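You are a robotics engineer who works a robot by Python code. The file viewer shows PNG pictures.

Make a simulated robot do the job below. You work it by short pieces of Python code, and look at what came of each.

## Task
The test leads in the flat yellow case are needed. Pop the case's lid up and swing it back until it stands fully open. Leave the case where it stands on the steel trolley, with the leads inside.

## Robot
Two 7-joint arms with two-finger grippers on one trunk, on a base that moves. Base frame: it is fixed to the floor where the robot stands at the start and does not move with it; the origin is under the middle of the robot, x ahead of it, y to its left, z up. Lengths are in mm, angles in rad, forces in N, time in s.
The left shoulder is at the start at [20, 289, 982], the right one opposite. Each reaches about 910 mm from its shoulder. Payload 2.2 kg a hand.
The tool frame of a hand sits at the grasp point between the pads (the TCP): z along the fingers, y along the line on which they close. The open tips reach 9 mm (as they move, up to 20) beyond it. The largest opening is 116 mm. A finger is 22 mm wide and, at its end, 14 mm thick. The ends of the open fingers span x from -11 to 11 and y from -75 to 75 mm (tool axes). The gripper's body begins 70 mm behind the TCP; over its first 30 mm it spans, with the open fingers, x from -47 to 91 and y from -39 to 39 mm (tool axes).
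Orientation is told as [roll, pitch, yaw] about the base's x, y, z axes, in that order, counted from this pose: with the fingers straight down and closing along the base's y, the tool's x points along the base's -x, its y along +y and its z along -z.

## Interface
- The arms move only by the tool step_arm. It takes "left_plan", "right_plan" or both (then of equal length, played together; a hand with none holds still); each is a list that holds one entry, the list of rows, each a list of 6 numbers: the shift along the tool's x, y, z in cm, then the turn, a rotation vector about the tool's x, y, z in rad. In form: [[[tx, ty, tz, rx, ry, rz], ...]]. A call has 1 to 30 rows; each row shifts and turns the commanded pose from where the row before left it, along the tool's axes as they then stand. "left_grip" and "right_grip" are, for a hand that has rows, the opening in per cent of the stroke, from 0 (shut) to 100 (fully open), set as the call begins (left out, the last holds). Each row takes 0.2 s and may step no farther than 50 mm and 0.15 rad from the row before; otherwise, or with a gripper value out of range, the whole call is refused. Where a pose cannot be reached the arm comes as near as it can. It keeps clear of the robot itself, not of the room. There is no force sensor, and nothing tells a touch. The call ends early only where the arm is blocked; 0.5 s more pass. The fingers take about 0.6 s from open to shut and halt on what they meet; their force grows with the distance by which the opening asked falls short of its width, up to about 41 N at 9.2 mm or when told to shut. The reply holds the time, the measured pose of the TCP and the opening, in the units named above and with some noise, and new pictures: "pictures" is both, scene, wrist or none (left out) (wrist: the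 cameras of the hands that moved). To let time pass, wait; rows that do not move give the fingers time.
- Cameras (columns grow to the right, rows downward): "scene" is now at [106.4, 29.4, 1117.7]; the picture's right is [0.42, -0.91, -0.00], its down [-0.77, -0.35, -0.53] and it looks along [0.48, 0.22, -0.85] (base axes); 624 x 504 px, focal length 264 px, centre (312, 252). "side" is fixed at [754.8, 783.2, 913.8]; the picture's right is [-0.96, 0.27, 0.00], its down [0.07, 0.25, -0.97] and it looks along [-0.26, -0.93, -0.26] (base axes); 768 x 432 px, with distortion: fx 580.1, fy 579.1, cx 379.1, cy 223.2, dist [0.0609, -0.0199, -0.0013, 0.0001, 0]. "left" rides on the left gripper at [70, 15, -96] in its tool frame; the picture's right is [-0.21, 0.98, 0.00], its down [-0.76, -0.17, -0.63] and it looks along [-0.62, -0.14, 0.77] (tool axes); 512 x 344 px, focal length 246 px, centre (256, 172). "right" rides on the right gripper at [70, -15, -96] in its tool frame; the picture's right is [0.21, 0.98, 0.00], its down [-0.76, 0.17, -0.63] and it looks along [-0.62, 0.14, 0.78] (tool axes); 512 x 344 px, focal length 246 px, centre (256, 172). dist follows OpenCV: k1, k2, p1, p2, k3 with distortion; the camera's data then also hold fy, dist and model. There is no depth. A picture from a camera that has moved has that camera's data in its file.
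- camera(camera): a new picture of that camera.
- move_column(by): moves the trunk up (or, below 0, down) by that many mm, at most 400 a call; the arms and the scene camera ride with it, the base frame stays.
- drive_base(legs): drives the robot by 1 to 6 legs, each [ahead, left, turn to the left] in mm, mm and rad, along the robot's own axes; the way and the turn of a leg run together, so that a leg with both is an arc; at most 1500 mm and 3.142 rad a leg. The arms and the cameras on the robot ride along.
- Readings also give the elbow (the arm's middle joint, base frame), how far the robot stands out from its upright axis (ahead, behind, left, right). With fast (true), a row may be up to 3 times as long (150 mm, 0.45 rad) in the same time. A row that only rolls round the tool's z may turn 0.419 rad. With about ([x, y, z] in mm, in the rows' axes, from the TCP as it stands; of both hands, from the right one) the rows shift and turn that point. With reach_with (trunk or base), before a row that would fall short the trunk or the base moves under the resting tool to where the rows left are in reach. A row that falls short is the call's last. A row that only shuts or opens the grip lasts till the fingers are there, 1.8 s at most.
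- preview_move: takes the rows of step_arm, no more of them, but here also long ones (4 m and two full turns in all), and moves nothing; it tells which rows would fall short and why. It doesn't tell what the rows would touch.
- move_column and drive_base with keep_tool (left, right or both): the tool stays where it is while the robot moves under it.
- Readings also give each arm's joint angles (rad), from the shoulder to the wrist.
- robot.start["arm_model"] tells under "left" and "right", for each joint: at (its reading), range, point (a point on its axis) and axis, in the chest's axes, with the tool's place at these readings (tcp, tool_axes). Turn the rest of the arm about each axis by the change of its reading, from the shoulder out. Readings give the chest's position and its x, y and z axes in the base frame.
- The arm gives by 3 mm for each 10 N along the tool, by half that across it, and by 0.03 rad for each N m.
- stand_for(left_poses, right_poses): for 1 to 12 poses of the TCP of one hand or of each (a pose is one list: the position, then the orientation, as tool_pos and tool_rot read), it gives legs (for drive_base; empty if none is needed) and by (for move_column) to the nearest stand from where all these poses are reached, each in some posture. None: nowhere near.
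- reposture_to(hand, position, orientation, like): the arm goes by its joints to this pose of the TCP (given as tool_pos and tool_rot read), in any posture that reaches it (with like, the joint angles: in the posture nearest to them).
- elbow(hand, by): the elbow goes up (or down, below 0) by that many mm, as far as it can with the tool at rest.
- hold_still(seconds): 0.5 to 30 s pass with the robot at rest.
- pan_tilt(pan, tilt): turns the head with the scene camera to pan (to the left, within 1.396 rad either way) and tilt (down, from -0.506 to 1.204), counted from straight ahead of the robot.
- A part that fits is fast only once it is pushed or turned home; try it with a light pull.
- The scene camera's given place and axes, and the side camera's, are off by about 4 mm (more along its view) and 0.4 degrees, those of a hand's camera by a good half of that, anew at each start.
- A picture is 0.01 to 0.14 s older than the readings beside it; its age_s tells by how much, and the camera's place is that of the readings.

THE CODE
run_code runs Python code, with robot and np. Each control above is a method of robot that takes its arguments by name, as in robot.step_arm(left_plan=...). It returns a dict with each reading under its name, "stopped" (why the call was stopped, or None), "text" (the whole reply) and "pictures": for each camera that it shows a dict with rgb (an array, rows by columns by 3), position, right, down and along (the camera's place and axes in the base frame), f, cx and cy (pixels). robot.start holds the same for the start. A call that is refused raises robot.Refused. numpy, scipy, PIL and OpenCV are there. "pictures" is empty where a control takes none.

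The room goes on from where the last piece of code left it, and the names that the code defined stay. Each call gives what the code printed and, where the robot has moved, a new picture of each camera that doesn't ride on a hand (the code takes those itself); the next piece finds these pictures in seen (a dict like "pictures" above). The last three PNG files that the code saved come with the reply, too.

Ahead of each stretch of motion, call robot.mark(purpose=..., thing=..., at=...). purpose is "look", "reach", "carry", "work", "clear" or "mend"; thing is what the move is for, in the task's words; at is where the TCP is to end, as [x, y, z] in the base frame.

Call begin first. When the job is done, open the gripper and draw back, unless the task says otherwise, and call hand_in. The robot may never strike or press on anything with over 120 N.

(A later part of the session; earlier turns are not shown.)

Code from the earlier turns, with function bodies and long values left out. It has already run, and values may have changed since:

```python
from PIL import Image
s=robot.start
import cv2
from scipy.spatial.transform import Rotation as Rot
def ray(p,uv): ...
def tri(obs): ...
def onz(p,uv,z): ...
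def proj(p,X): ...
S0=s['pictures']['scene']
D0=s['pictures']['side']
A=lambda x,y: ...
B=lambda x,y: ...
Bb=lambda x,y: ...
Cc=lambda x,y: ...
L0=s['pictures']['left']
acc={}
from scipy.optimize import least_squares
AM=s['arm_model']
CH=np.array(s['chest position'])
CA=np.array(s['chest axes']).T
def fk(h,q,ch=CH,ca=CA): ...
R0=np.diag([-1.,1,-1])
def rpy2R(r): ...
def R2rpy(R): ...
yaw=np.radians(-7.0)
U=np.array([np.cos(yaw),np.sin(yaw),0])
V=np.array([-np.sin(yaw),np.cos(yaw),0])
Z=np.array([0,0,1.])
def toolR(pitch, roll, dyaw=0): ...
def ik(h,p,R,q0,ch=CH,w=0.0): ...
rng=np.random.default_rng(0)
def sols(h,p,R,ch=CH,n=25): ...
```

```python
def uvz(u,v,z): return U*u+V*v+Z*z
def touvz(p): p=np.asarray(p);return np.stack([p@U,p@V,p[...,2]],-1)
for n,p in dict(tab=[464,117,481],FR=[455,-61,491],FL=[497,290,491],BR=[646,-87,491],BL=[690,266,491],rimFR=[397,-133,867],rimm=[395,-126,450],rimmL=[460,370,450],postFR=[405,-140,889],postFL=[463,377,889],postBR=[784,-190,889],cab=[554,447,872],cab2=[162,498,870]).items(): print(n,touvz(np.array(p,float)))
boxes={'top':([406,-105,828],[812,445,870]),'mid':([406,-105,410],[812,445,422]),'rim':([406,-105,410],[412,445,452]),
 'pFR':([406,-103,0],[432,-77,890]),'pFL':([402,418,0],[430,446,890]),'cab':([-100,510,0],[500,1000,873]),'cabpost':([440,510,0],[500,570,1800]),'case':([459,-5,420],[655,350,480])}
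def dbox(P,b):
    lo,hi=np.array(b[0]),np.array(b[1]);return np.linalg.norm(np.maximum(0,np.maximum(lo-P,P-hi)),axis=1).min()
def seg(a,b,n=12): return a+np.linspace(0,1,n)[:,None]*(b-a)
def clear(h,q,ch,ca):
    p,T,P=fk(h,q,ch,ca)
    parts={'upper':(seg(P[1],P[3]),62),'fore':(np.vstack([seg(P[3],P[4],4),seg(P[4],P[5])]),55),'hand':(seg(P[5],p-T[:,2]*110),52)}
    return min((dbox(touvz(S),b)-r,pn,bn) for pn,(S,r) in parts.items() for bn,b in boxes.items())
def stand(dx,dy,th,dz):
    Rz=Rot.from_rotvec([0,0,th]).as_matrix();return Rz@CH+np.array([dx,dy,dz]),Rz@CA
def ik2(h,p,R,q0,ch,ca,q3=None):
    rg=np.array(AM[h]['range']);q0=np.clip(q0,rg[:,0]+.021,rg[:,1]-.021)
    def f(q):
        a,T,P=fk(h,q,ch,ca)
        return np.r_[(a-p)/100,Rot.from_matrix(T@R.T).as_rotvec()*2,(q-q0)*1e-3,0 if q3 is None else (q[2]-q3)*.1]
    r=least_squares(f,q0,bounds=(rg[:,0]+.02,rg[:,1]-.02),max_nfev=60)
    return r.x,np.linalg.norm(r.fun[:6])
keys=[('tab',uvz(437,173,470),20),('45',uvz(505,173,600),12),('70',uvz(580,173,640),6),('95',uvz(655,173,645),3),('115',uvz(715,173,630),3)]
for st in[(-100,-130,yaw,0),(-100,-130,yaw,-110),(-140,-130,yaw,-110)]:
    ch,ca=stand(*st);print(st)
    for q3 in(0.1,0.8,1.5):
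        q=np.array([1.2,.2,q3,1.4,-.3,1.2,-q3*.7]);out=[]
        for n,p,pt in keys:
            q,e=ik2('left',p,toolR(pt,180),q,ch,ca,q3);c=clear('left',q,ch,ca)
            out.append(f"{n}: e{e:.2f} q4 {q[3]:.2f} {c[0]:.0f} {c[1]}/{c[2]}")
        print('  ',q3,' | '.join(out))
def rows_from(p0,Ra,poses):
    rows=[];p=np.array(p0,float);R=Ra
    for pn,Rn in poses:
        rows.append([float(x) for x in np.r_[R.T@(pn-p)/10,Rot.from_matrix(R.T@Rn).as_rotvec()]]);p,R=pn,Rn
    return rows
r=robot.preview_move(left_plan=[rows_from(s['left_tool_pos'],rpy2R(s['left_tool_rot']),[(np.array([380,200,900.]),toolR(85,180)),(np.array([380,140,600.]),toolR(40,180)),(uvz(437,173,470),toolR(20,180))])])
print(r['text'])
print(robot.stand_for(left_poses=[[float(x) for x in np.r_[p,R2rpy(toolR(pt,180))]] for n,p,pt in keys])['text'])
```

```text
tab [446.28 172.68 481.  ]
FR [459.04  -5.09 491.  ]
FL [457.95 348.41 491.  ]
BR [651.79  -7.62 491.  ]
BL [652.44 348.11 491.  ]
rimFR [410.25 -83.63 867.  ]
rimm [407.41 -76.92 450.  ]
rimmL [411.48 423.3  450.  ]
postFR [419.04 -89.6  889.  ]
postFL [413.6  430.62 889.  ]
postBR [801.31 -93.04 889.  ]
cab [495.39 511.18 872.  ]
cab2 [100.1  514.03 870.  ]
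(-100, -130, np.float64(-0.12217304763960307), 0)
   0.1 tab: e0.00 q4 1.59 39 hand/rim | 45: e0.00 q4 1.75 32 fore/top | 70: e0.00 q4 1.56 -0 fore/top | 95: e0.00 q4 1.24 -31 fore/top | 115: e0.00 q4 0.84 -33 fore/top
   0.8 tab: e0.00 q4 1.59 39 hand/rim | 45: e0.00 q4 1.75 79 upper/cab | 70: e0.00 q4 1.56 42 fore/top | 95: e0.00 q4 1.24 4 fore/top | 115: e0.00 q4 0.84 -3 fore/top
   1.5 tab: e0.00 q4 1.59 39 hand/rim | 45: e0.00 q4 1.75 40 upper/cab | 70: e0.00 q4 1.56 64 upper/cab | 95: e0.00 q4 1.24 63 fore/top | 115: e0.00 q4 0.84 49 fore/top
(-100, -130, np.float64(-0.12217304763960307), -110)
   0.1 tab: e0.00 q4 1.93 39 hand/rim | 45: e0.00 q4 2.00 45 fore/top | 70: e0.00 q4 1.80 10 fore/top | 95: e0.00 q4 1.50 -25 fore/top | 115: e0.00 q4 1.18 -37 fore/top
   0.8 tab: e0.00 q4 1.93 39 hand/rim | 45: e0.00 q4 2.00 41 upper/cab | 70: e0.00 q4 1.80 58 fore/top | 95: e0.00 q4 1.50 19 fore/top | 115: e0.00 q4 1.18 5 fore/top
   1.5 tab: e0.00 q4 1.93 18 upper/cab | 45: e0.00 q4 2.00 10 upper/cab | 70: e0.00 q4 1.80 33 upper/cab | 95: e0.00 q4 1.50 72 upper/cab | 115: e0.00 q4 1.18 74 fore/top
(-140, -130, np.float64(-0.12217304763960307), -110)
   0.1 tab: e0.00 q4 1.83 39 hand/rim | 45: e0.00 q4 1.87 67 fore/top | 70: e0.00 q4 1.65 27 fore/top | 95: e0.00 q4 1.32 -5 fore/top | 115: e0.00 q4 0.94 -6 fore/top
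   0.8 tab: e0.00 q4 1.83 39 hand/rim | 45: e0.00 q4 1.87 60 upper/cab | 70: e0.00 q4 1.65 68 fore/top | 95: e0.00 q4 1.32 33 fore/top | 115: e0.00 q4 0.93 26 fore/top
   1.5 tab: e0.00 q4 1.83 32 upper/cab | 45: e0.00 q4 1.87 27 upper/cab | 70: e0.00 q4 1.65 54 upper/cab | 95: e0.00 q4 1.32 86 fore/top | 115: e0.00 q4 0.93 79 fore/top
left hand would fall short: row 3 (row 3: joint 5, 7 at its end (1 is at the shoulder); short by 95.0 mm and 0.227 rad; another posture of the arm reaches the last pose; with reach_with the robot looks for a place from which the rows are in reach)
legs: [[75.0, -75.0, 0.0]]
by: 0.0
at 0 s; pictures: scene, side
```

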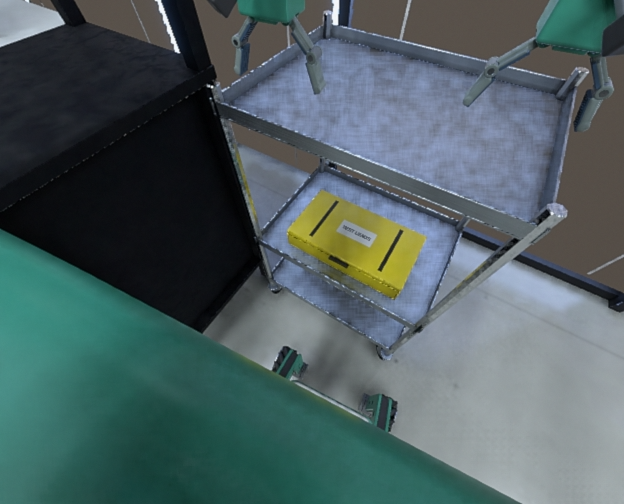

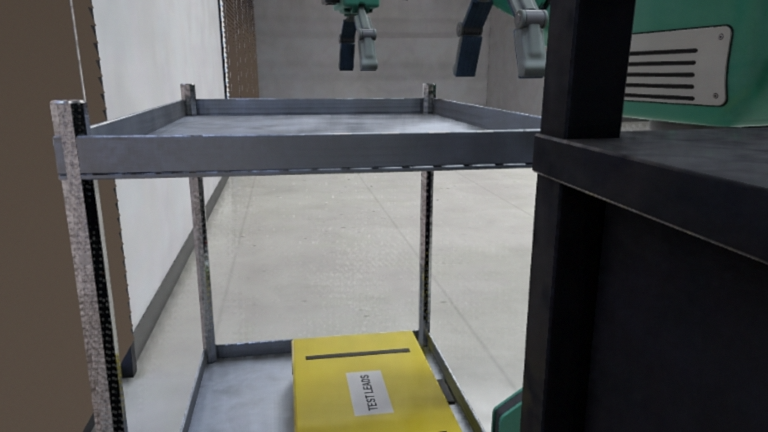

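```python
hp=[[x,y,z] for x in(-11,11) for y in(-75,0,75) for z in(20,-40)]+[[x,y,z] for x in(-47,91) for y in(-45,45) for z in(-70,-130)]
hp=np.array(hp,float)
def handclear(h,q,ch,ca):
    p,T,P=fk(h,q,ch,ca);S=touvz(p+hp@T.T)
    return min((dbox(S,b),'pts',bn) for bn,b in boxes.items())
def jpath(qa,qb,ch,ca,show=True,n=21):
    w=1e9
    for t in np.linspace(0,1,n):
        q=qa+(qb-qa)*t;p,T,P=fk('left',q,ch,ca);c=clear('left',q,ch,ca);c2=handclear('left',q,ch,ca);w=min(w,c[0],c2[0])
        if show: print(f'{t:.2f}',touvz(p).round(),touvz(P[3]).round(),touvz(P[5]).round(),round(c[0]),c[1:],round(c2[0]),c2[2])
    return w
ch,ca=stand(-120,-150,yaw,0)
q0=np.array(s['left_joint angles'])
qb,e=ik2('left',uvz(370,173,495),toolR(20,180),np.array([.5,.3,1.5,1.5,-.9,1.1,-1.1]),ch,ca,1.5);print(qb,e)
jpath(q0,qb,ch,ca)
print(touvz(fk('right',s['right_joint angles'],ch,ca)[0]))
```

```text
[ 0.61  0.94  1.5   1.78 -0.81  1.04 -1.03] 3.715546388118334e-07
0.00 [387.  99. 918.] [  98.  120. 1300.] [ 386.   99. 1126.] 107 ('hand', 'top') 29 top
0.05 [398.  77. 872.] [ 130.  135. 1279.] [ 398.   88. 1079.] 60 ('hand', 'top') 0 top
0.10 [403.  53. 827.] [ 160.  150. 1255.] [ 404.   78. 1033.] 15 ('hand', 'top') 0 top
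0.15 [405.  27. 787.] [ 186.  165. 1227.] [406.  69. 990.] -27 ('hand', 'top') 0 top
0.20 [405.   1. 751.] [ 208.  180. 1197.] [404.  60. 950.] -50 ('hand', 'top') 0 top
0.25 [402. -25. 719.] [ 227.  195. 1165.] [399.  53. 912.] -46 ('hand', 'top') 0 top
0.30 [399. -48. 692.] [ 241.  210. 1131.] [391.  47. 876.] -39 ('hand', 'top') 0 top
0.35 [396. -69. 669.] [ 252.  225. 1095.] [382.  42. 843.] -31 ('fore', 'top') 0 pFR
0.40 [395. -87. 650.] [ 257.  240. 1060.] [371.  40. 813.] -17 ('fore', 'top') 0 pFR
0.45 [395. -99. 634.] [ 258.  255. 1024.] [360.  39. 785.] 2 ('fore', 'top') 9 pFR
0.50 [ 397. -106.  620.] [255. 269. 989.] [347.  41. 758.] 8 ('hand', 'pFR') 10 pFR
0.55 [ 400. -106.  607.] [247. 284. 955.] [334.  45. 734.] 13 ('hand', 'pFR') 10 pFR
0.60 [ 405. -100.  595.] [236. 298. 923.] [320.  51. 710.] 21 ('hand', 'pFR') 10 pFR
0.65 [410. -86. 582.] [221. 312. 894.] [306.  59. 688.] 33 ('hand', 'pFR') 0 pFR
0.70 [414. -66. 568.] [203. 326. 867.] [290.  69. 666.] 49 ('hand', 'pFR') 0 pFR
0.75 [416. -38. 554.] [182. 339. 844.] [274.  82. 646.] 69 ('hand', 'pFR') 8 pFR
0.80 [415.  -5. 539.] [158. 353. 824.] [257.  96. 627.] 94 ('hand', 'pFR') 0 pFR
0.85 [411.  34. 525.] [133. 365. 807.] [238. 113. 609.] 83 ('upper', 'cab') 17 case
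0.90 [402.  78. 513.] [107. 378. 795.] [218. 132. 593.] 70 ('upper', 'cab') 28 case
0.95 [388. 124. 502.] [ 80. 390. 787.] [197. 152. 579.] 58 ('upper', 'cab') 25 rim
1.00 [370. 173. 495.] [ 54. 401. 783.] [175. 173. 566.] 47 ('upper', 'cab') 33 rim
[ 435.79 -244.24  925.56]
at 0 s; pictures: none, as the robot has not moved
```

```python
from scipy.spatial.transform import Slerp
from scipy.interpolate import CubicSpline,PchipInterpolator
def smooth(wps,n,ease=True):
    # wps: list of (p,R); returns n poses on a smooth path
    P=np.array([w[0] for w in wps],float);Rs=Rot.from_matrix([w[1] for w in wps])
    d=np.r_[0,np.cumsum(np.maximum(np.linalg.norm(np.diff(P,axis=0),axis=1),(Rs[:-1].inv()*Rs[1:]).magnitude()*300)+1e-6)]
    f=PchipInterpolator(d,P);sl=Slerp(d,Rs)
    t=np.linspace(0,1,n+1)[1:]
    if ease: t=0.5*t+0.5*(1-np.cos(np.pi*t))/2
    t=np.clip(t*d[-1],0,d[-1])
    return [(f(x),sl(x).as_matrix()) for x in t]
def rowstat(rows):
    a=np.array(rows);return np.linalg.norm(a[:,:3],axis=1).max()*10,np.linalg.norm(a[:,3:],axis=1).max()
def trial(st,wps,n=24,extra=[]):
    Rz=Rot.from_rotvec([0,0,st[2]]).as_matrix();t=np.array([st[0],st[1],0])
    p0=Rz@np.array(s['left_tool_pos'])+t;Ra=Rz@rpy2R(s['left_tool_rot'])
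    rows=rows_from(p0,Ra,smooth([(p0,Ra)]+wps,n)+extra)
    r=robot.preview_move(left_plan=[rows]);return touvz(p0),rowstat(rows),r
ex=[(p,toolR(pt,180)) for n,p,pt in keys]
for st in[(-125,-150,yaw),(-125,-120,yaw),(-125,-90,yaw)]:
    v0=float(np.array([st[0],st[1],0])@V+263)
    for wps in([(uvz(335,v0,860),toolR(90,180)),(uvz(320,v0,680),toolR(70,180)),(uvz(335,(v0+173)/2,550),toolR(40,180)),(uvz(385,173,492),toolR(20,180))],):
        a,b,r=trial(st,wps,24,ex);print(st,a,b,r['text'])
print(r.keys())
```

```text
(-125, -150, np.float64(-0.12217304763960307)) [384.71  99.08 915.  ] (np.float64(146.71059948074642), np.float64(0.1396263401595463)) every row is in reach
(-125, -120, np.float64(-0.12217304763960307)) [381.06 128.86 915.  ] (np.float64(146.71059948074642), np.float64(0.1396263401595463)) every row is in reach
(-125, -90, np.float64(-0.12217304763960307)) [377.4  158.64 915.  ] (np.float64(146.71059948074642), np.float64(0.1396263401595463)) every row is in reach
dict_keys(['stopped', 'text', 'every row is in reach', 'pictures'])
at 0 s; pictures: scene, side
```

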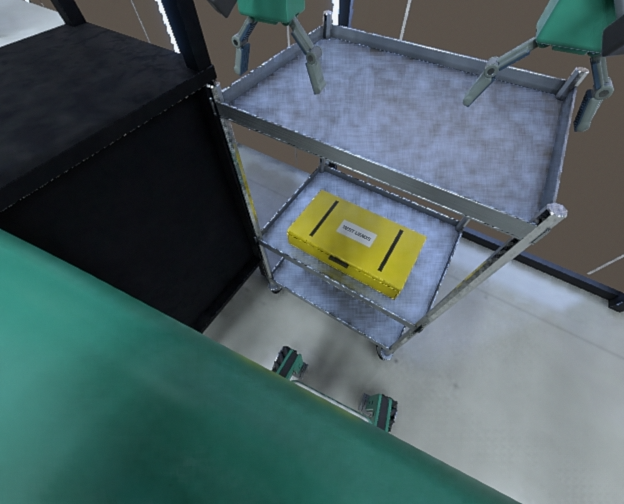

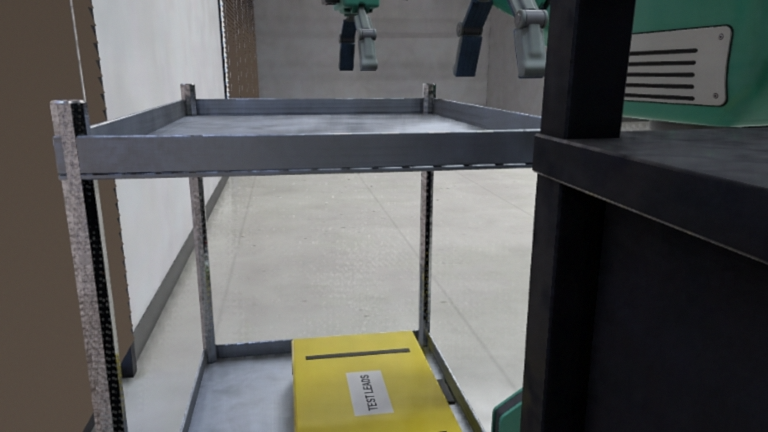

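```python
robot.mark(purpose="reach",thing="lid of the flat yellow case",at=[float(x) for x in uvz(437,173,470)])
r=robot.drive_base(legs=[[-116,-157,float(yaw)]])
print(r['text'])
last=r
S1=r['pictures']['scene']
```

```text
clock: 2.1
left_tool_pos: [394.8, 51.1, 916.6]
left_tool_rot: [0.001, 0.001, -0.121]
left_gripper_width: 114.4
left_joint angles: [2.717, -0.009, 0.063, 1.78, -0.023, -0.935, 0.073]
left_elbow: [106.1, 108.3, 1300.6]
right_tool_pos: [401.6, -295.6, 922.8]
right_tool_rot: [0.0, 0.002, -0.122]
right_gripper_width: 114.7
right_joint angles: [2.093, 0.258, 1.213, 1.4, 2.101, 1.47, -2.121]
right_elbow: [166.9, -540.5, 1150.8]
trunk travel left (down, up): [-125.0, 365.0]
robot x, y, heading: [-126.9, -153.7, -0.125]
stands out: [594.0, 295.0, 346.0, 432.0]
chest position: [-122.1, -151.1, 980.4]
chest axes: [[0.9926, -0.121, -0.0044], [0.121, 0.9927, 0.0001], [0.0044, -0.0006, 1.0]]
head pan, tilt: [0.431, 1.011]
at 2 s; pictures: scene, side
```

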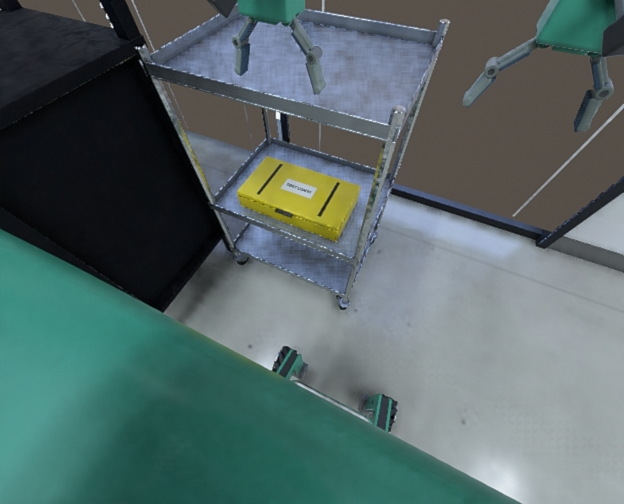

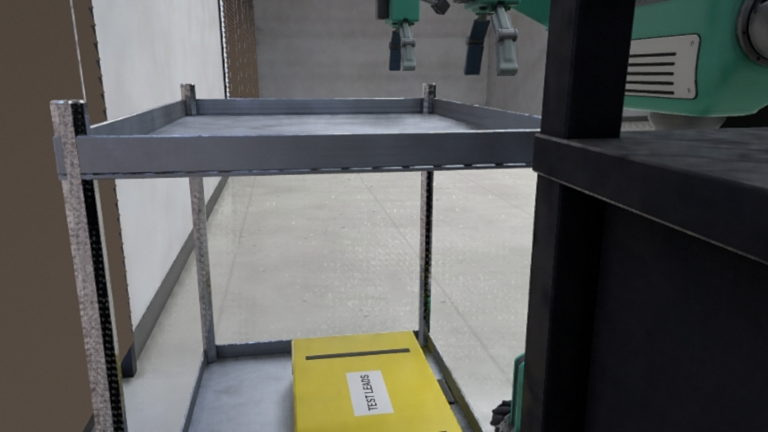

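```python
def cur(r,h='left'): return np.array(r[h+'_tool_pos'],float),rpy2R(r[h+'_tool_rot'])
p0,Ra=cur(last)
wps=[(p0,Ra),(uvz(330,102,855),toolR(86,180)),(uvz(318,112,680),toolR(66,180)),(uvz(335,145,550),toolR(38,180)),(uvz(385,173,492),toolR(20,180))]
poses=smooth(wps,22)
rows=rows_from(p0,Ra,poses);print(rowstat(rows))
pv=robot.preview_move(left_plan=[rows]);print(pv['text'])
if 'every row' in pv['text']:
    robot.mark(purpose="reach",thing="tab of the case's lid",at=[float(x) for x in poses[-1][0]])
    last=robot.step_arm(left_plan=[rows],left_grip=0,pictures='both');print(last['text'])
    cmd=poses[-1]
    L1=last['pictures']['left'];Image.fromarray(L1['rgb']).resize((1536,1032),Image.LANCZOS).save('a.png')
    print(touvz(cur(last)[0]))
```

```text
(np.float64(30.076997406721905), np.float64(0.09589521109057136))
every row is in reach
clock: 7.6
left_tool_pos: [400.2, 123.7, 492.7]
left_tool_rot: [0.003, -1.218, -0.125]
left_gripper_width: 0.1
left_joint angles: [1.414, 0.052, -0.08, 1.747, -0.065, 1.56, 0.066]
left_elbow: [284.8, 111.2, 894.5]
right_tool_pos: [400.4, -295.2, 922.1]
right_tool_rot: [-0.002, 0.002, -0.122]
right_gripper_width: 114.7
right_joint angles: [2.093, 0.258, 1.213, 1.4, 2.101, 1.47, -2.121]
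right_elbow: [166.6, -538.0, 1152.4]
left joints allow a turn about the tool's z of: [1.571, -3.84]
trunk travel left (down, up): [-125.0, 365.0]
robot x, y, heading: [-126.8, -153.2, -0.123]
stands out: [594.0, 295.0, 377.0, 431.0]
chest position: [-120.7, -148.6, 980.6]
chest axes: [[0.9927, -0.1209, -0.0045], [0.1209, 0.9927, -0.0007], [0.0046, 0.0001, 1.0]]
head pan, tilt: [0.431, 1.011]
[382.14 171.55 492.7 ]
at 8 s; pictures: scene, side, a.png
```

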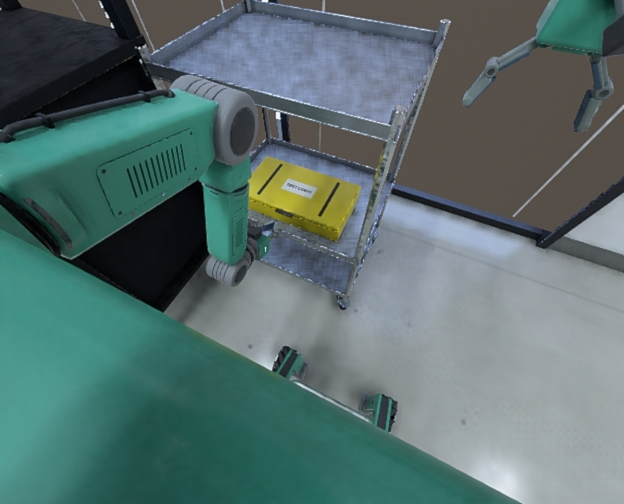

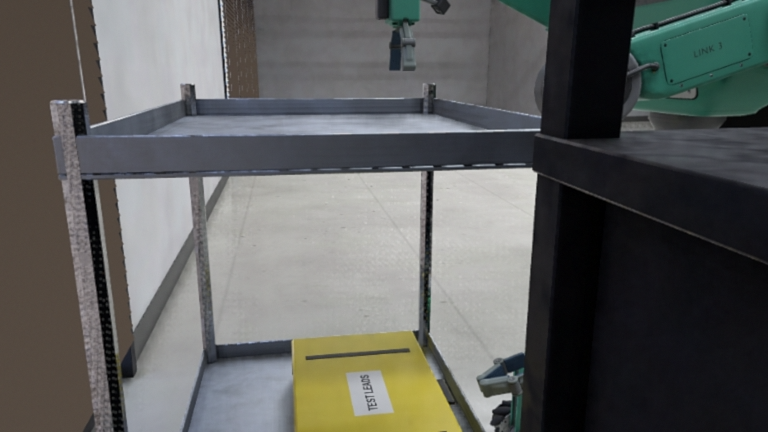

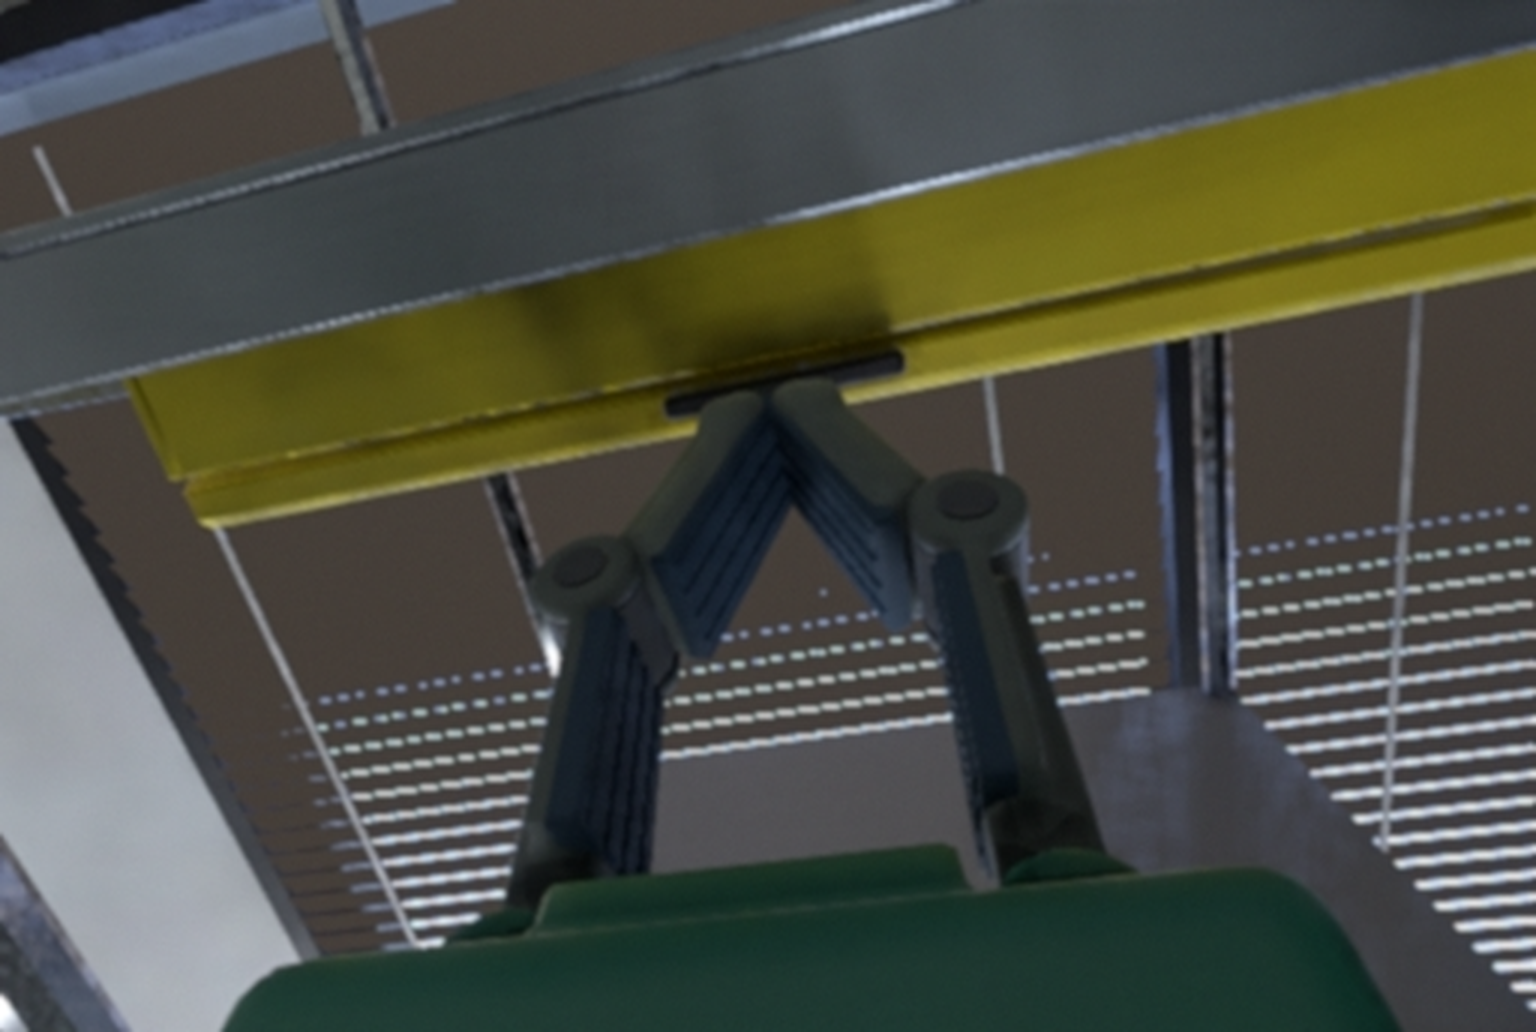

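```python
def avg(c,n=4):
    ps=[robot.camera(camera=c)['pictures'][c] for i in range(n)]
    p=dict(ps[-1]);p['rgb']=np.mean([x['rgb'].astype(float) for x in ps],0).astype(np.uint8)
    for k in('position','right','down','along'): p[k]=np.mean([x[k] for x in ps],0)
    return p
def crop(p,box,k,name,g=1.0):
    a=(255*(p['rgb']/255.)**g).astype(np.uint8)
    Image.fromarray(a).crop(box).resize(((box[2]-box[0])*k,(box[3]-box[1])*k),Image.BICUBIC).save(name)
    return lambda x,y:(box[0]+x/k-.5,box[1]+y/k-.5)
L1=avg('left');D1=avg('side');S2=avg('scene')
print({k:v for k,v in L1.items() if k!='rgb'})
fL=crop(L1,(170,60,350,220),8,'a.png',.6)
fD=crop(D1,(400,320,540,432),10,'b.png',.7)
fS=crop(S2,(220,140,380,260),9,'c.png',.8)
```

```text
{'position': array([289. , 154.9, 461.3]), 'right': array([0.19, 0.96, 0.2 ]), 'down': array([-0.35, -0.13,  0.93]), 'along': array([ 0.92, -0.25,  0.31]), 'f': 245.6, 'cx': 256.0, 'cy': 172.0, 'age_s': 0.035}
at 8 s; pictures: a.png, b.png, c.png
```

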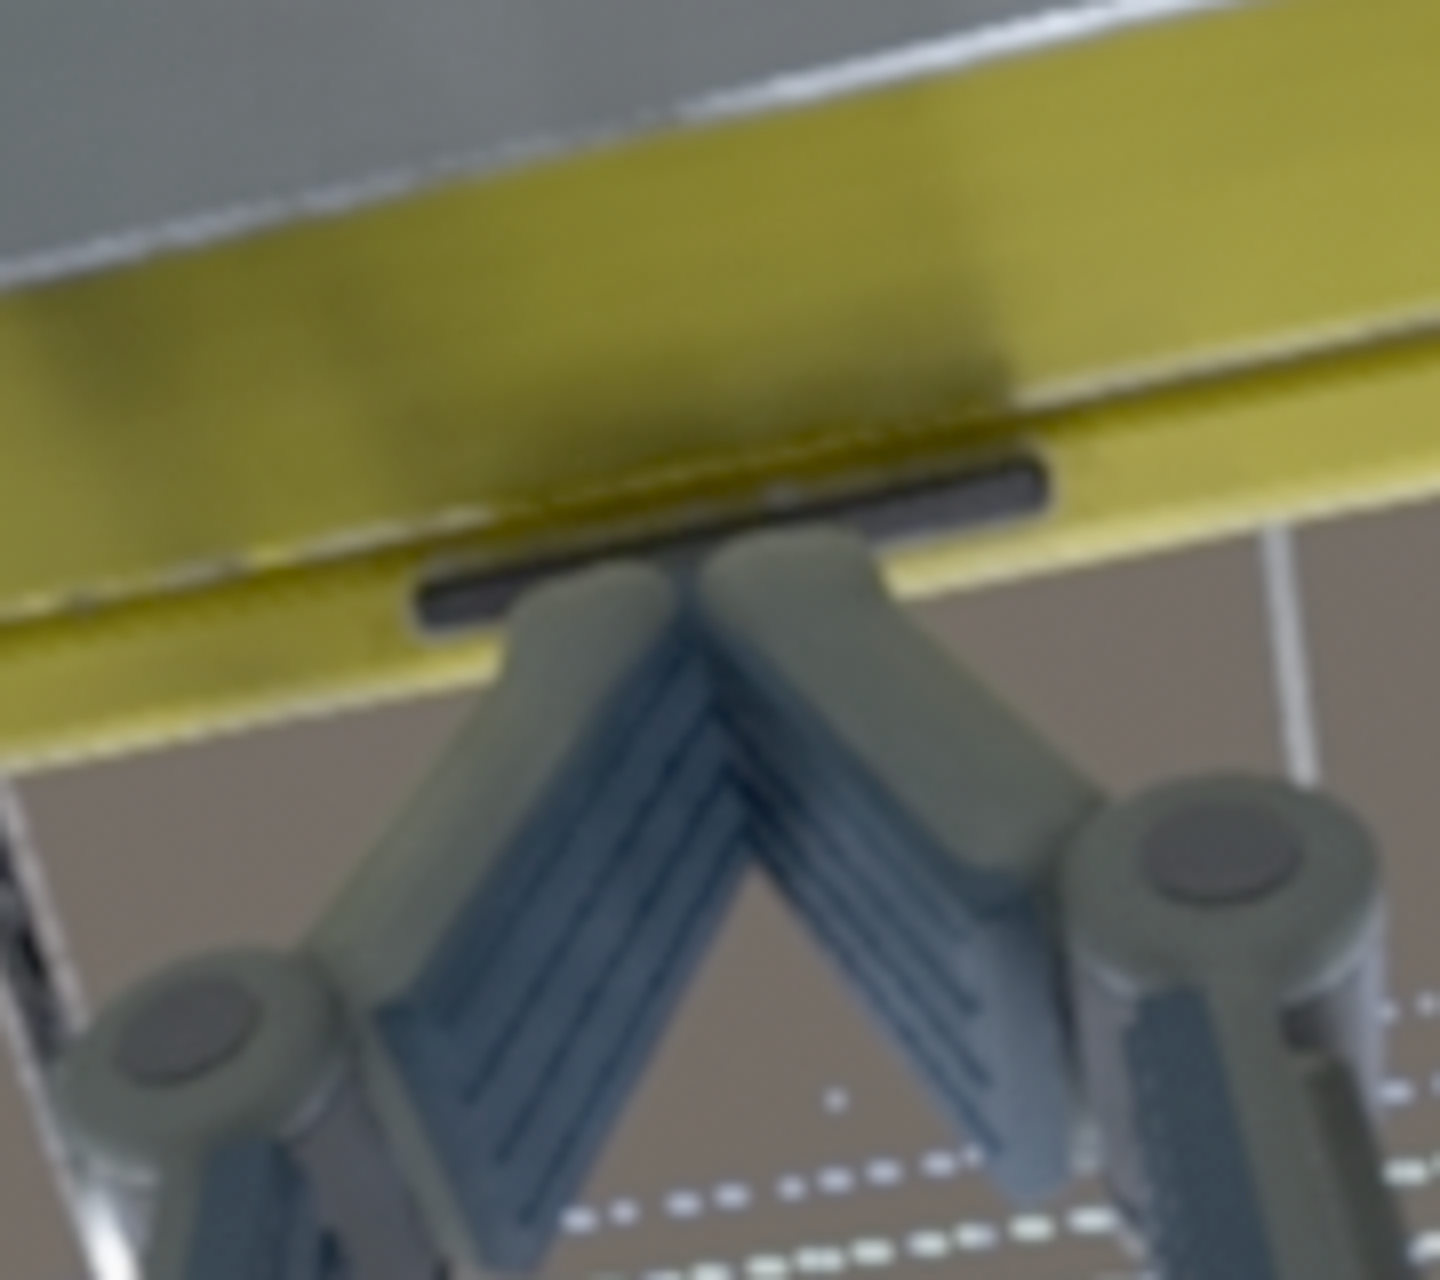

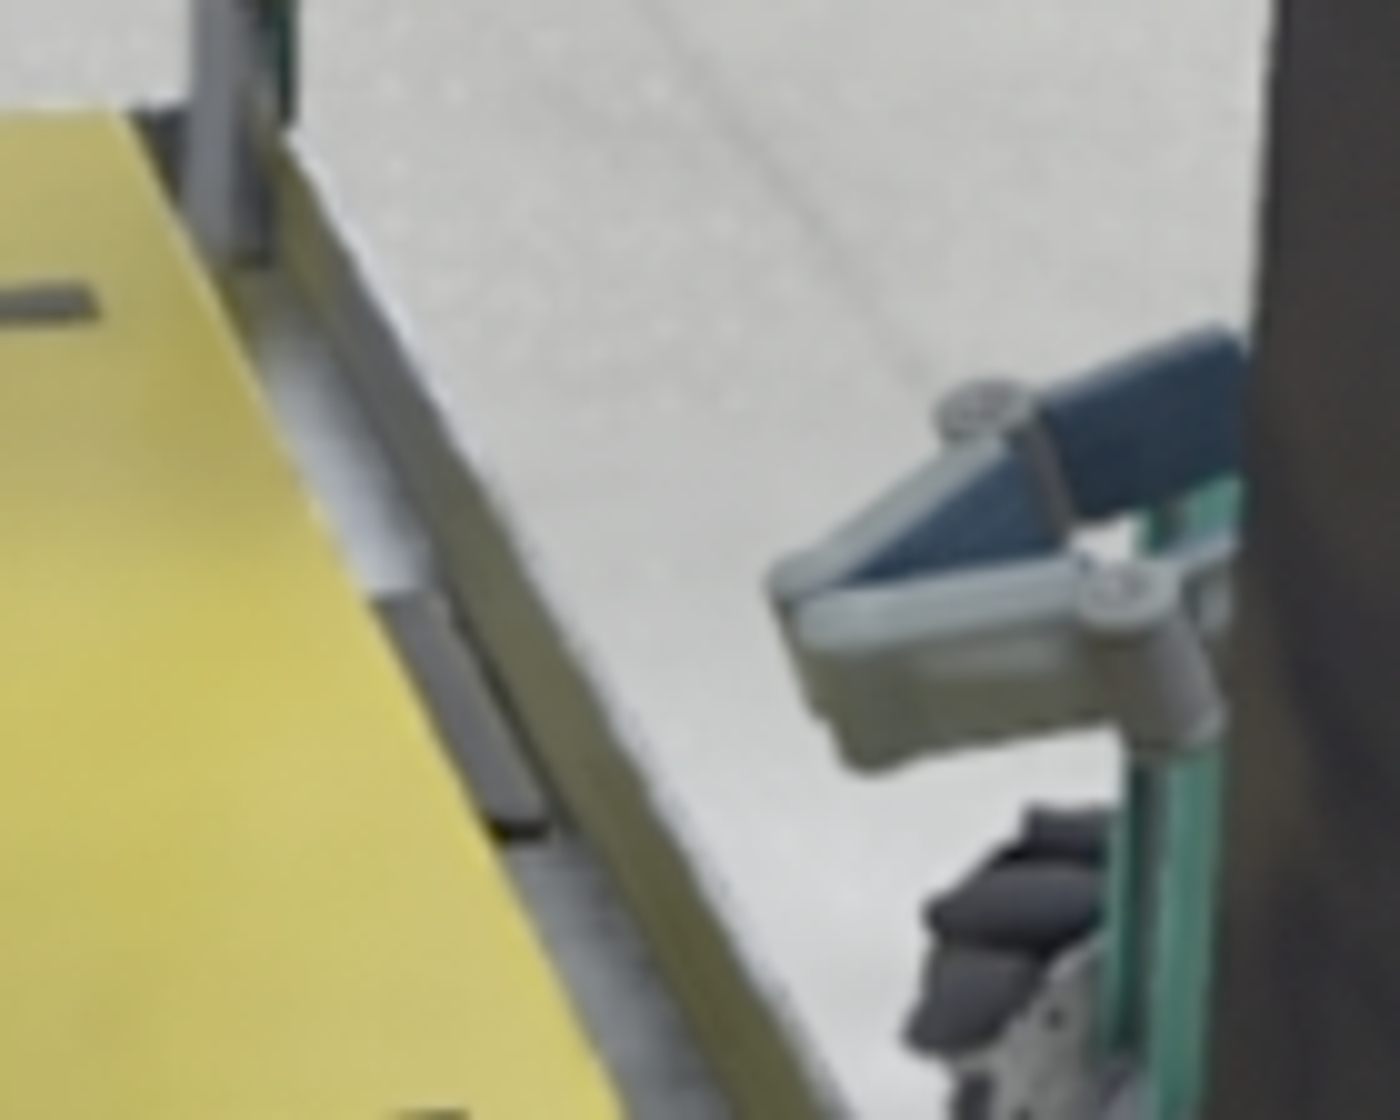

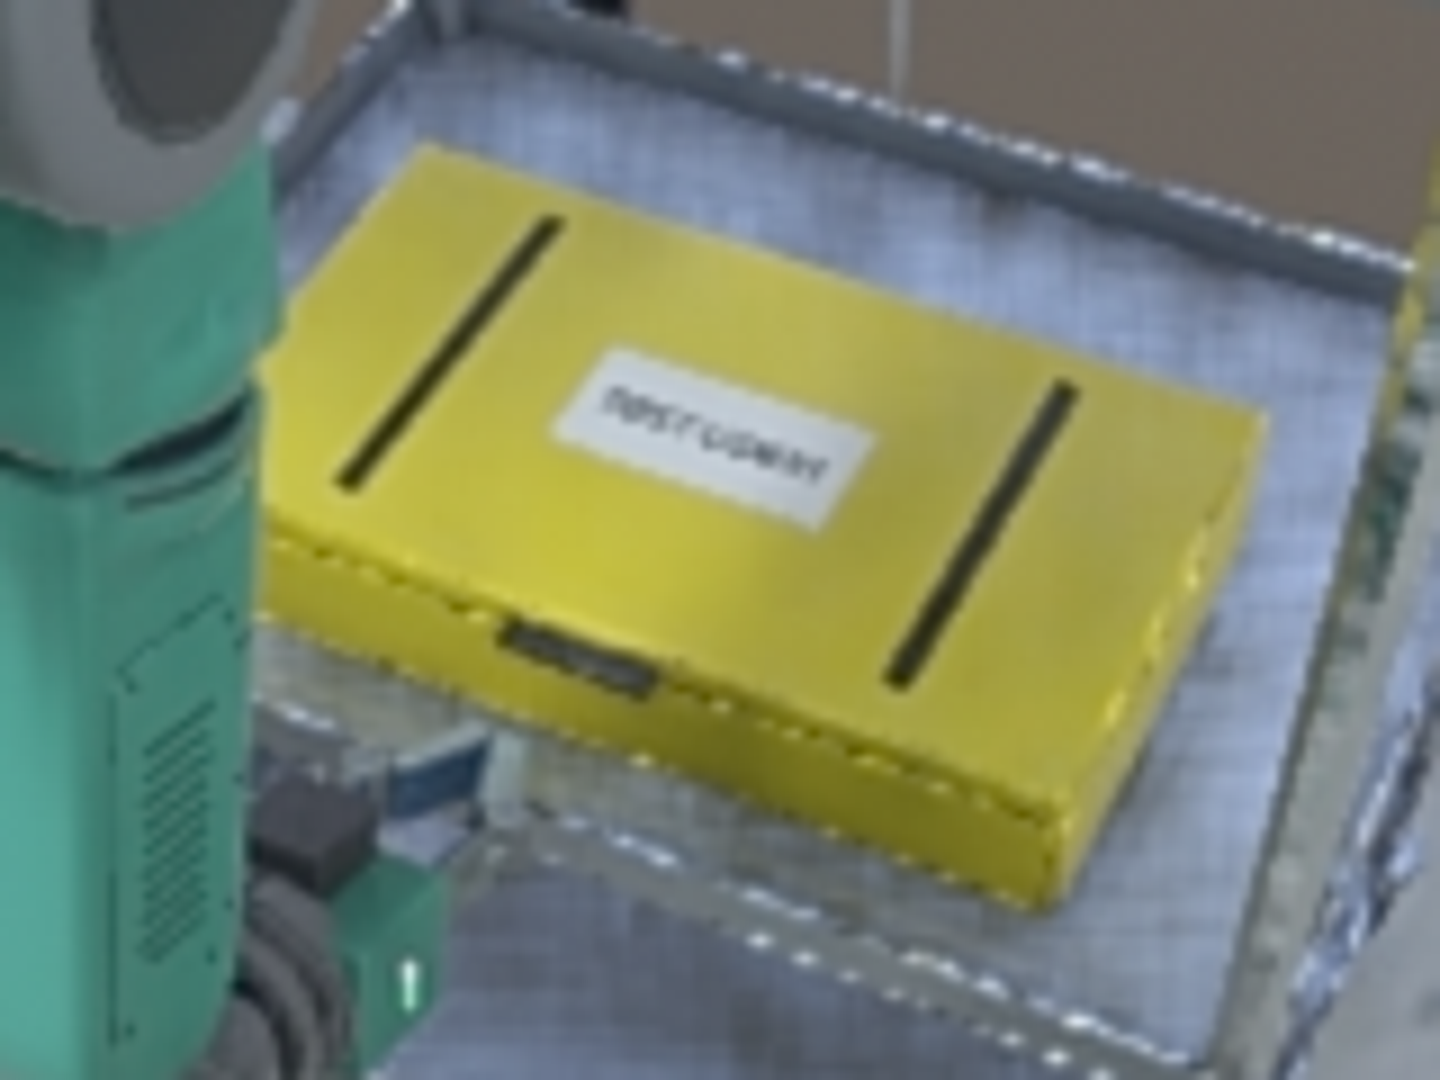

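```python
def onu(p,uv,u):
    o,d=ray(p,uv);return touvz(o+d*(u-o@U)/(d@U))
def T3(n,obs):
    X,e=tri(obs);print(n,touvz(X),e);return X
T3('tab L top front',[(L1,fL(1052,503)),(D1,fD(547,820))])
T3('tab R top front',[(L1,fL(420,636)),(D1,fD(432,592))])
T3('tab L top front+S',[(L1,fL(1052,503)),(D1,fD(547,820)),(S2,fS(498,640))])
T3('tab R top front+S',[(L1,fL(420,636)),(D1,fD(432,592)),(S2,fS(650,690))])
f3=lambda x,y:(x/3-.5,y/3-.5)
T3('lid FR top',[(L1,f3(200,526)),(D1,fD(120,112))])
T3('lid FR top+S',[(L1,f3(200,526)),(D1,fD(120,112)),(S2,fS(1065,795))])
T3('lid BR',[(D1,B(492,277)),(S2,fS(1268,412)),(S0,A(933,487))])
for u in(443,446,449):
    print(u,'tab under',onu(L1,fL(1045,462),u),onu(L1,fL(415,594),u),'top',onu(L1,fL(1052,503),u))
for u in(459,462):
    print(u,'tab root',onu(L1,fL(1025,448),u),'seam',onu(L1,fL(1200,362),u),onu(L1,fL(1200,385),u),'lid top',onu(L1,fL(1200,535),u))
print('rim top',onu(L1,fL(900,88),411),onu(L1,fL(200,245),411),'rim bottom',onu(L1,f3(700,60),408))
p,R=cur(last)
def intool(X): return R.T@(X-p)
X=T3('tip top',[(L1,fL(752,850)),(D1,fD(785,603))]);print(intool(X))
X=T3('knuckle L bottom',[(L1,fL(1220,853)),(D1,fD(1175,735))]);print(intool(X))
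def ontool(pic,uv,ax,val):
    o,d=ray(pic,uv);o=intool(o);d=R.T@d;return o+d*(val-o[ax])/d[ax]
print('tip bottom',ontool(L1,fL(690,555),0,11),ontool(L1,fL(790,528),0,11),ontool(L1,fL(860,540),0,11),ontool(L1,fL(600,565),0,11))
print('pad meet',ontool(L1,fL(752,850),0,-11),ontool(L1,fL(690,620),0,11))
print('knuckles',ontool(L1,fL(1220,853),0,13),ontool(L1,fL(190,1030),0,13))
print('side tip',ontool(D1,fD(795,625),0,-11),ontool(D1,fD(768,580),0,-11),ontool(D1,fD(1128,590),0,-13),ontool(D1,fD(983,410),0,-13))
```

```text
tab L top front [449.28 203.75 488.66] [1.9, 1.9]
tab R top front [448.65 144.23 488.9 ] [2.4, 2.4]
tab L top front+S [446.73 201.28 486.59] [3.5, 2.4, 2.7]
tab R top front+S [447.52 142.59 487.61] [3.3, 2.4, 2.2]
lid FR top [461.65  -4.93 495.03] [3.1, 3.1]
lid FR top+S [460.62  -5.18 494.26] [3.4, 3.2, 1.9]
lid BR [656.88  -7.69 488.2 ] [3.7, 0.8, 4.2]
443 tab under [443.   202.21 485.72] [443.   144.99 486.3 ] top [443.   202.29 489.32]
446 tab under [446.   202.44 486.14] [446.   144.23 486.73] top [446.   202.52 489.8 ]
449 tab under [449.   202.66 486.56] [449.   143.48 487.15] top [449.   202.74 490.28]
459 tab root [459.   201.78 486.3 ] seam [459.   218.68 481.72] [459.   218.43 483.78] lid top [459.   216.75 497.59]
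462 tab root [462.   201.98 486.69] seam [462.   219.15 482.04] [462.   218.9  484.13] lid top [462.   217.19 498.16]
rim top [411.   193.96 454.94] [411.   144.18 454.81] rim bottom [408.   173.93 426.7 ]
tip top [407.04 175.41 501.87] [2.9, 2.9]
[-17.2    3.86  20.2 ]
knuckle L bottom [361.56 202.45 492.88] [2.0, 2.0]
[  6.98  30.9  -19.37]
tip bottom [11.    4.69  9.16] [11.   10.9  10.06] [11.   14.98  6.98] [11.   -0.97 10.11]
pad meet [-11.     4.08   7.82] [11.    4.68  1.63]
knuckles [ 13.    28.54 -29.37] [ 13.   -18.67 -29.56]
side tip [-11.     4.47  21.55] [-11.    -7.67  21.43] [-13.    28.72 -19.25] [-13.   -22.77 -17.81]
at 8 s; pictures: none, as the robot has not moved
```

```python
ch=np.array(last['chest position']);ca=np.array(last['chest axes']).T
qn=np.array(last['left_joint angles'])
def jac(q):
    p,T,P=fk('left',q,ch,ca);J=np.zeros((6,7))
    for i in range(7):
        d=q.copy();d[i]+=1e-5;p2,T2,_=fk('left',d,ch,ca)
        J[:3,i]=(p2-p)/1e-5/1000;J[3:,i]=Rot.from_matrix(T2@T.T).as_rotvec()/1e-5
    return p,T,J
def follow(q,p,R):
    for i in range(12):
        a,T,J=jac(q);e=np.r_[(p-a)/1000,Rot.from_matrix(R@T.T).as_rotvec()]
        dq=J.T@np.linalg.solve(J@J.T+1e-5*np.eye(6),e);q=q+dq*min(1,.15/max(1e-9,abs(dq).max()))
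        if np.linalg.norm(e)<1e-4:break
    return q
TIP=np.array([-11,0,20.])   # upper corner of the shut tips in the tool frame
HU,HZ=657.,482.
def arc(th,rad,pitch,off=0,v=171):
    t=np.radians(th);R=toolR(pitch,180)
    c=uvz(HU-rad*np.cos(t)-off*np.sin(t),v,HZ+rad*np.sin(t)-off*np.cos(t))
    return c-R@TIP,R
p,R=cur(last)
for q3 in(1.0,1.25,1.5,1.75):
    q=qn.copy()
    for x in np.linspace(0,q3,6): q,e=ik2('left',p,R,q,ch,ca,x)
    print('q3',q3,q,'elbow',touvz(fk('left',q,ch,ca)[2][3]).round())
    out=[]
    for th in range(0,121,10):
        pp,RR=arc(th,np.interp(th,[0,30,90],[200,195,175]),np.interp(th,[0,90],[20,0]))
        q=follow(q,pp,RR);c=clear('left',q,ch,ca)
        out.append(f"{th}:{c[0]:.0f}{c[2]}")
    print('   ',' '.join(out),q)
```

```text
q3 1.0 [ 0.99  0.84  1.    1.73 -0.68  1.19 -0.82] elbow [124. 379. 823.]
    0:47rim 10:66rim 20:72cab 30:68cab 40:68cab 50:73cab 60:82cab 70:81top 80:66top 90:56top 100:45top 110:41top 120:55top [ 1.08  0.15  1.09  0.21 -1.05  0.59 -0.06]
q3 1.25 [ 0.82  0.89  1.25  1.73 -0.74  1.1  -0.93] elbow [ 90. 391. 802.]
    0:47rim 10:66rim 20:61cab 30:58cab 40:59cab 50:64cab 60:73cab 70:87cab 80:83top 90:74top 100:63top 110:57top 120:59top [ 1.06  0.16  1.3   0.21 -1.24  0.57 -0.08]
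q3 1.5 [ 0.63  0.91  1.5   1.73 -0.78  1.01 -1.04] elbow [ 58. 395. 781.]
    0:47rim 10:65cab 20:58cab 30:54cab 40:56cab 50:61cab 60:71cab 70:86cab 80:97top 90:91top 100:80top 110:72top 120:63top [ 1.04  0.16  1.5   0.21 -1.43  0.55 -0.08]
q3 1.75 [ 0.45  0.91  1.75  1.73 -0.82  0.93 -1.14] elbow [ 26. 394. 760.]
    0:47rim 10:66rim 20:60cab 30:57cab 40:59cab 50:65cab 60:76cab 70:90cab 80:107top 90:104top 100:95top 110:86top 120:67top [ 1.02  0.16  1.68  0.21 -1.6   0.53 -0.09]
at 8 s; pictures: none, as the robot has not moved
```

```python
robot.mark(purpose="reach",thing="tab of the case's lid",at=[float(x) for x in uvz(434,171,469)])
last=robot.elbow(hand='left',by=-110);print(last['text'])
print(touvz(cur(last)[0]),touvz(np.array(last['left_elbow'])))
L2=avg('left');Image.fromarray(L2['rgb']).resize((1536,1032),Image.LANCZOS).save('a.png')
```

```text
clock: 10.2
left_tool_pos: [400.5, 123.6, 492.4]
left_tool_rot: [0.003, -1.218, -0.125]
left_gripper_width: 0.1
left_joint angles: [0.67, 0.92, 1.452, 1.747, -0.771, 1.035, -1.023]
left_elbow: [111.4, 386.1, 786.3]
right_tool_pos: [400.5, -295.0, 922.2]
right_tool_rot: [-0.002, 0.002, -0.122]
right_gripper_width: 114.7
right_joint angles: [2.091, 0.26, 1.213, 1.398, 2.103, 1.47, -2.122]
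right_elbow: [164.8, -540.6, 1150.6]
trunk travel left (down, up): [-125.0, 365.0]
robot x, y, heading: [-126.9, -149.1, -0.122]
stands out: [594.0, 295.0, 635.0, 431.0]
chest position: [-122.1, -148.3, 979.4]
chest axes: [[0.9927, -0.1209, -0.004], [0.1209, 0.9927, -0.0018], [0.0042, 0.0013, 1.0]]
head pan, tilt: [0.431, 1.011]
[382.45 171.49 492.4 ] [ 63.52 396.8  786.3 ]
at 10 s; pictures: scene, side, a.png
```

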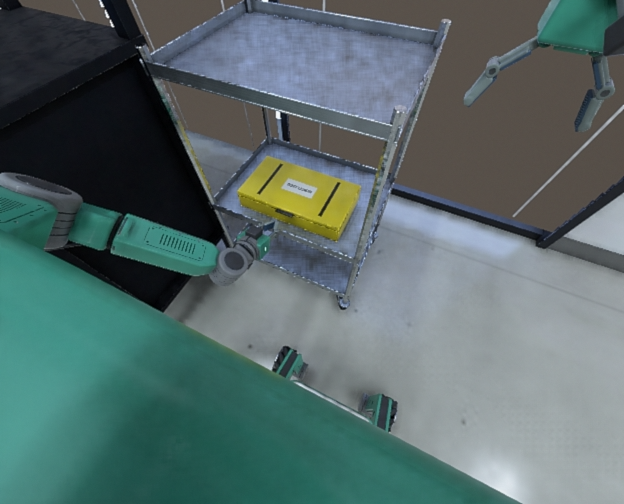

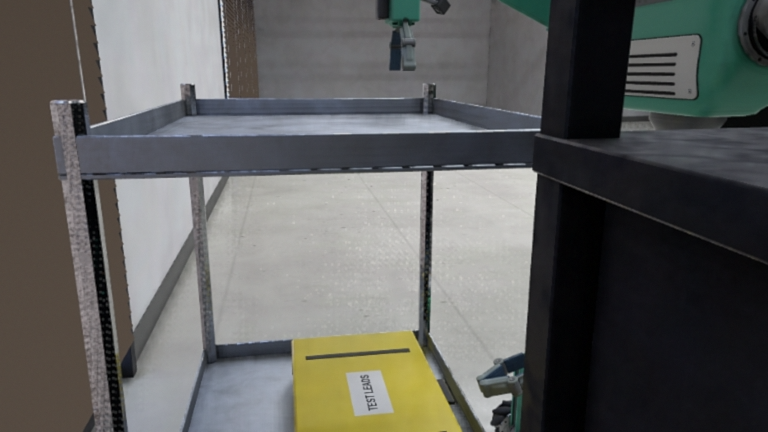

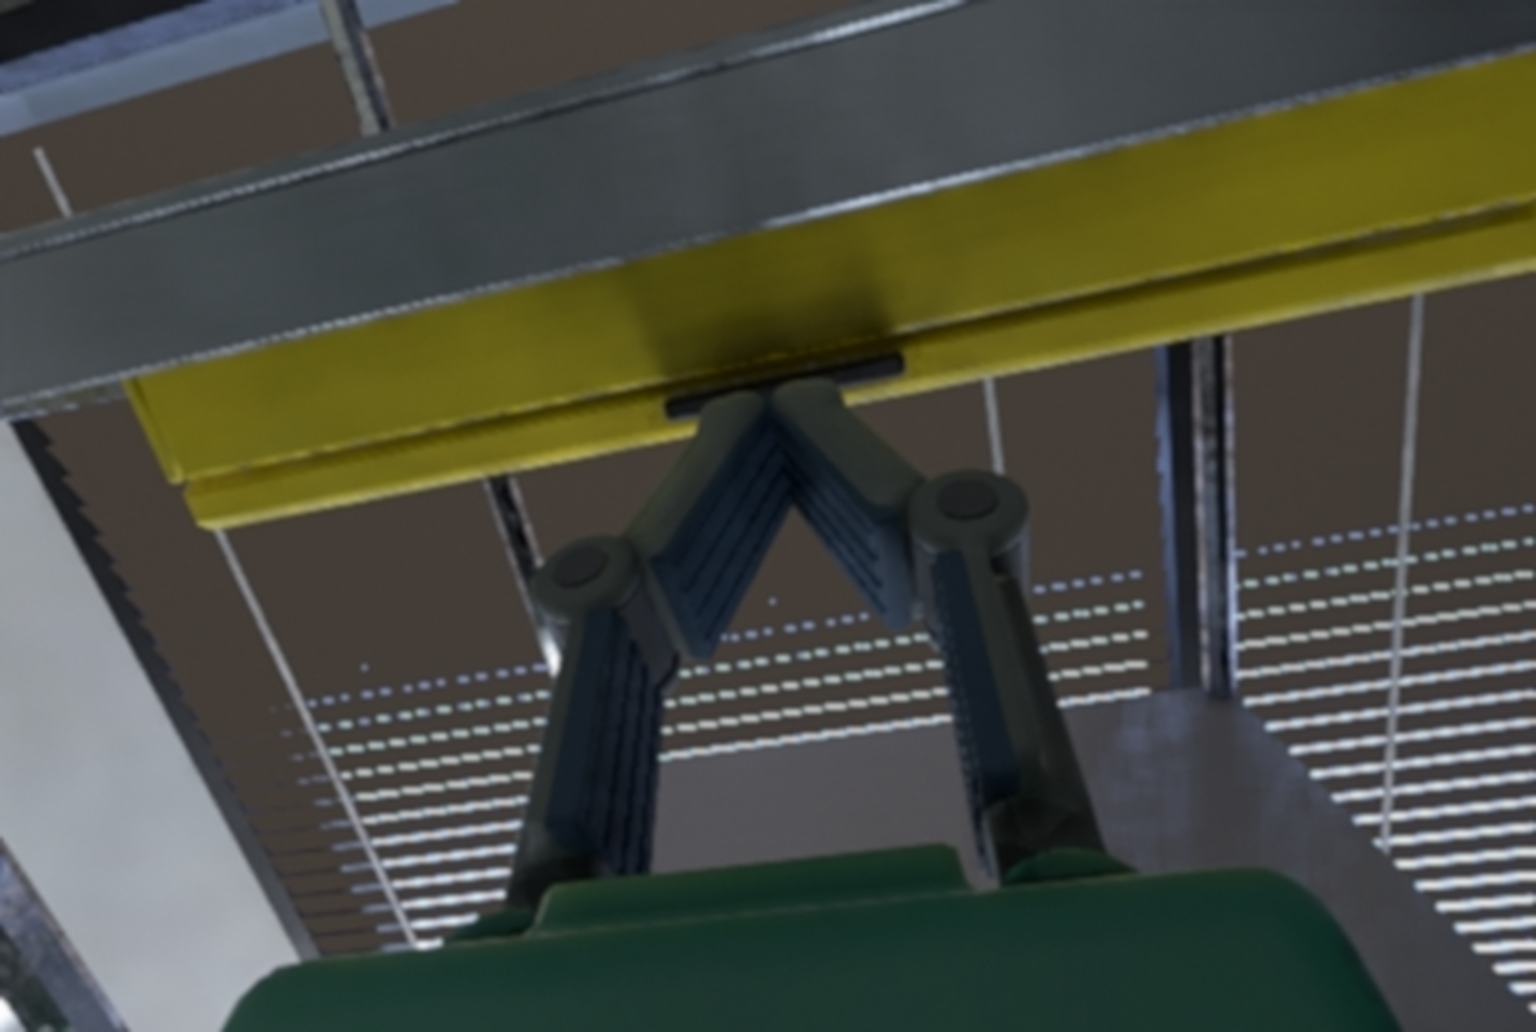

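```python
p0,Ra=cur(last)
tgt=uvz(434,170,470)
poses=smooth([(p0,Ra),(tgt,toolR(20,180))],6)
rows=rows_from(p0,Ra,poses);print(rowstat(rows))
robot.mark(purpose="reach",thing="tab of the case's lid",at=[float(x) for x in tgt])
last=robot.step_arm(left_plan=[rows]);print(last['text']);print(touvz(cur(last)[0]))
L3=avg('left');D3=avg('side');S3=avg('scene')
fL=crop(L3,(170,60,350,220),8,'a.png',.6)
fD=crop(D3,(400,320,540,432),10,'b.png',.7)
fS=crop(S3,(220,140,380,260),9,'c.png',.8)
```

```text
(np.float64(11.71345025646), np.float64(0.0008063370682665428))
clock: 11.9
left_tool_pos: [453.0, 116.6, 471.0]
left_tool_rot: [-0.022, -1.224, -0.104]
left_gripper_width: 0.1
left_joint angles: [0.7, 0.817, 1.48, 1.543, -0.773, 0.93, -0.963]
left_elbow: [129.2, 358.4, 770.0]
right_tool_pos: [400.4, -294.9, 922.1]
right_tool_rot: [-0.002, 0.002, -0.122]
right_gripper_width: 114.7
right_joint angles: [2.093, 0.26, 1.213, 1.398, 2.101, 1.47, -2.122]
right_elbow: [164.8, -540.6, 1150.6]
left joints allow a turn about the tool's z of: [3.491, -4.538]
trunk travel left (down, up): [-125.0, 365.0]
robot x, y, heading: [-127.0, -149.1, -0.122]
stands out: [594.0, 294.0, 607.0, 430.0]
chest position: [-122.0, -148.4, 979.4]
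chest axes: [[0.9927, -0.1208, -0.0041], [0.1208, 0.9927, -0.0018], [0.0043, 0.0013, 1.0]]
head pan, tilt: [0.431, 1.011]
[435.41 170.94 471.  ]
at 12 s; pictures: scene, side, a.png, b.png, c.png
```

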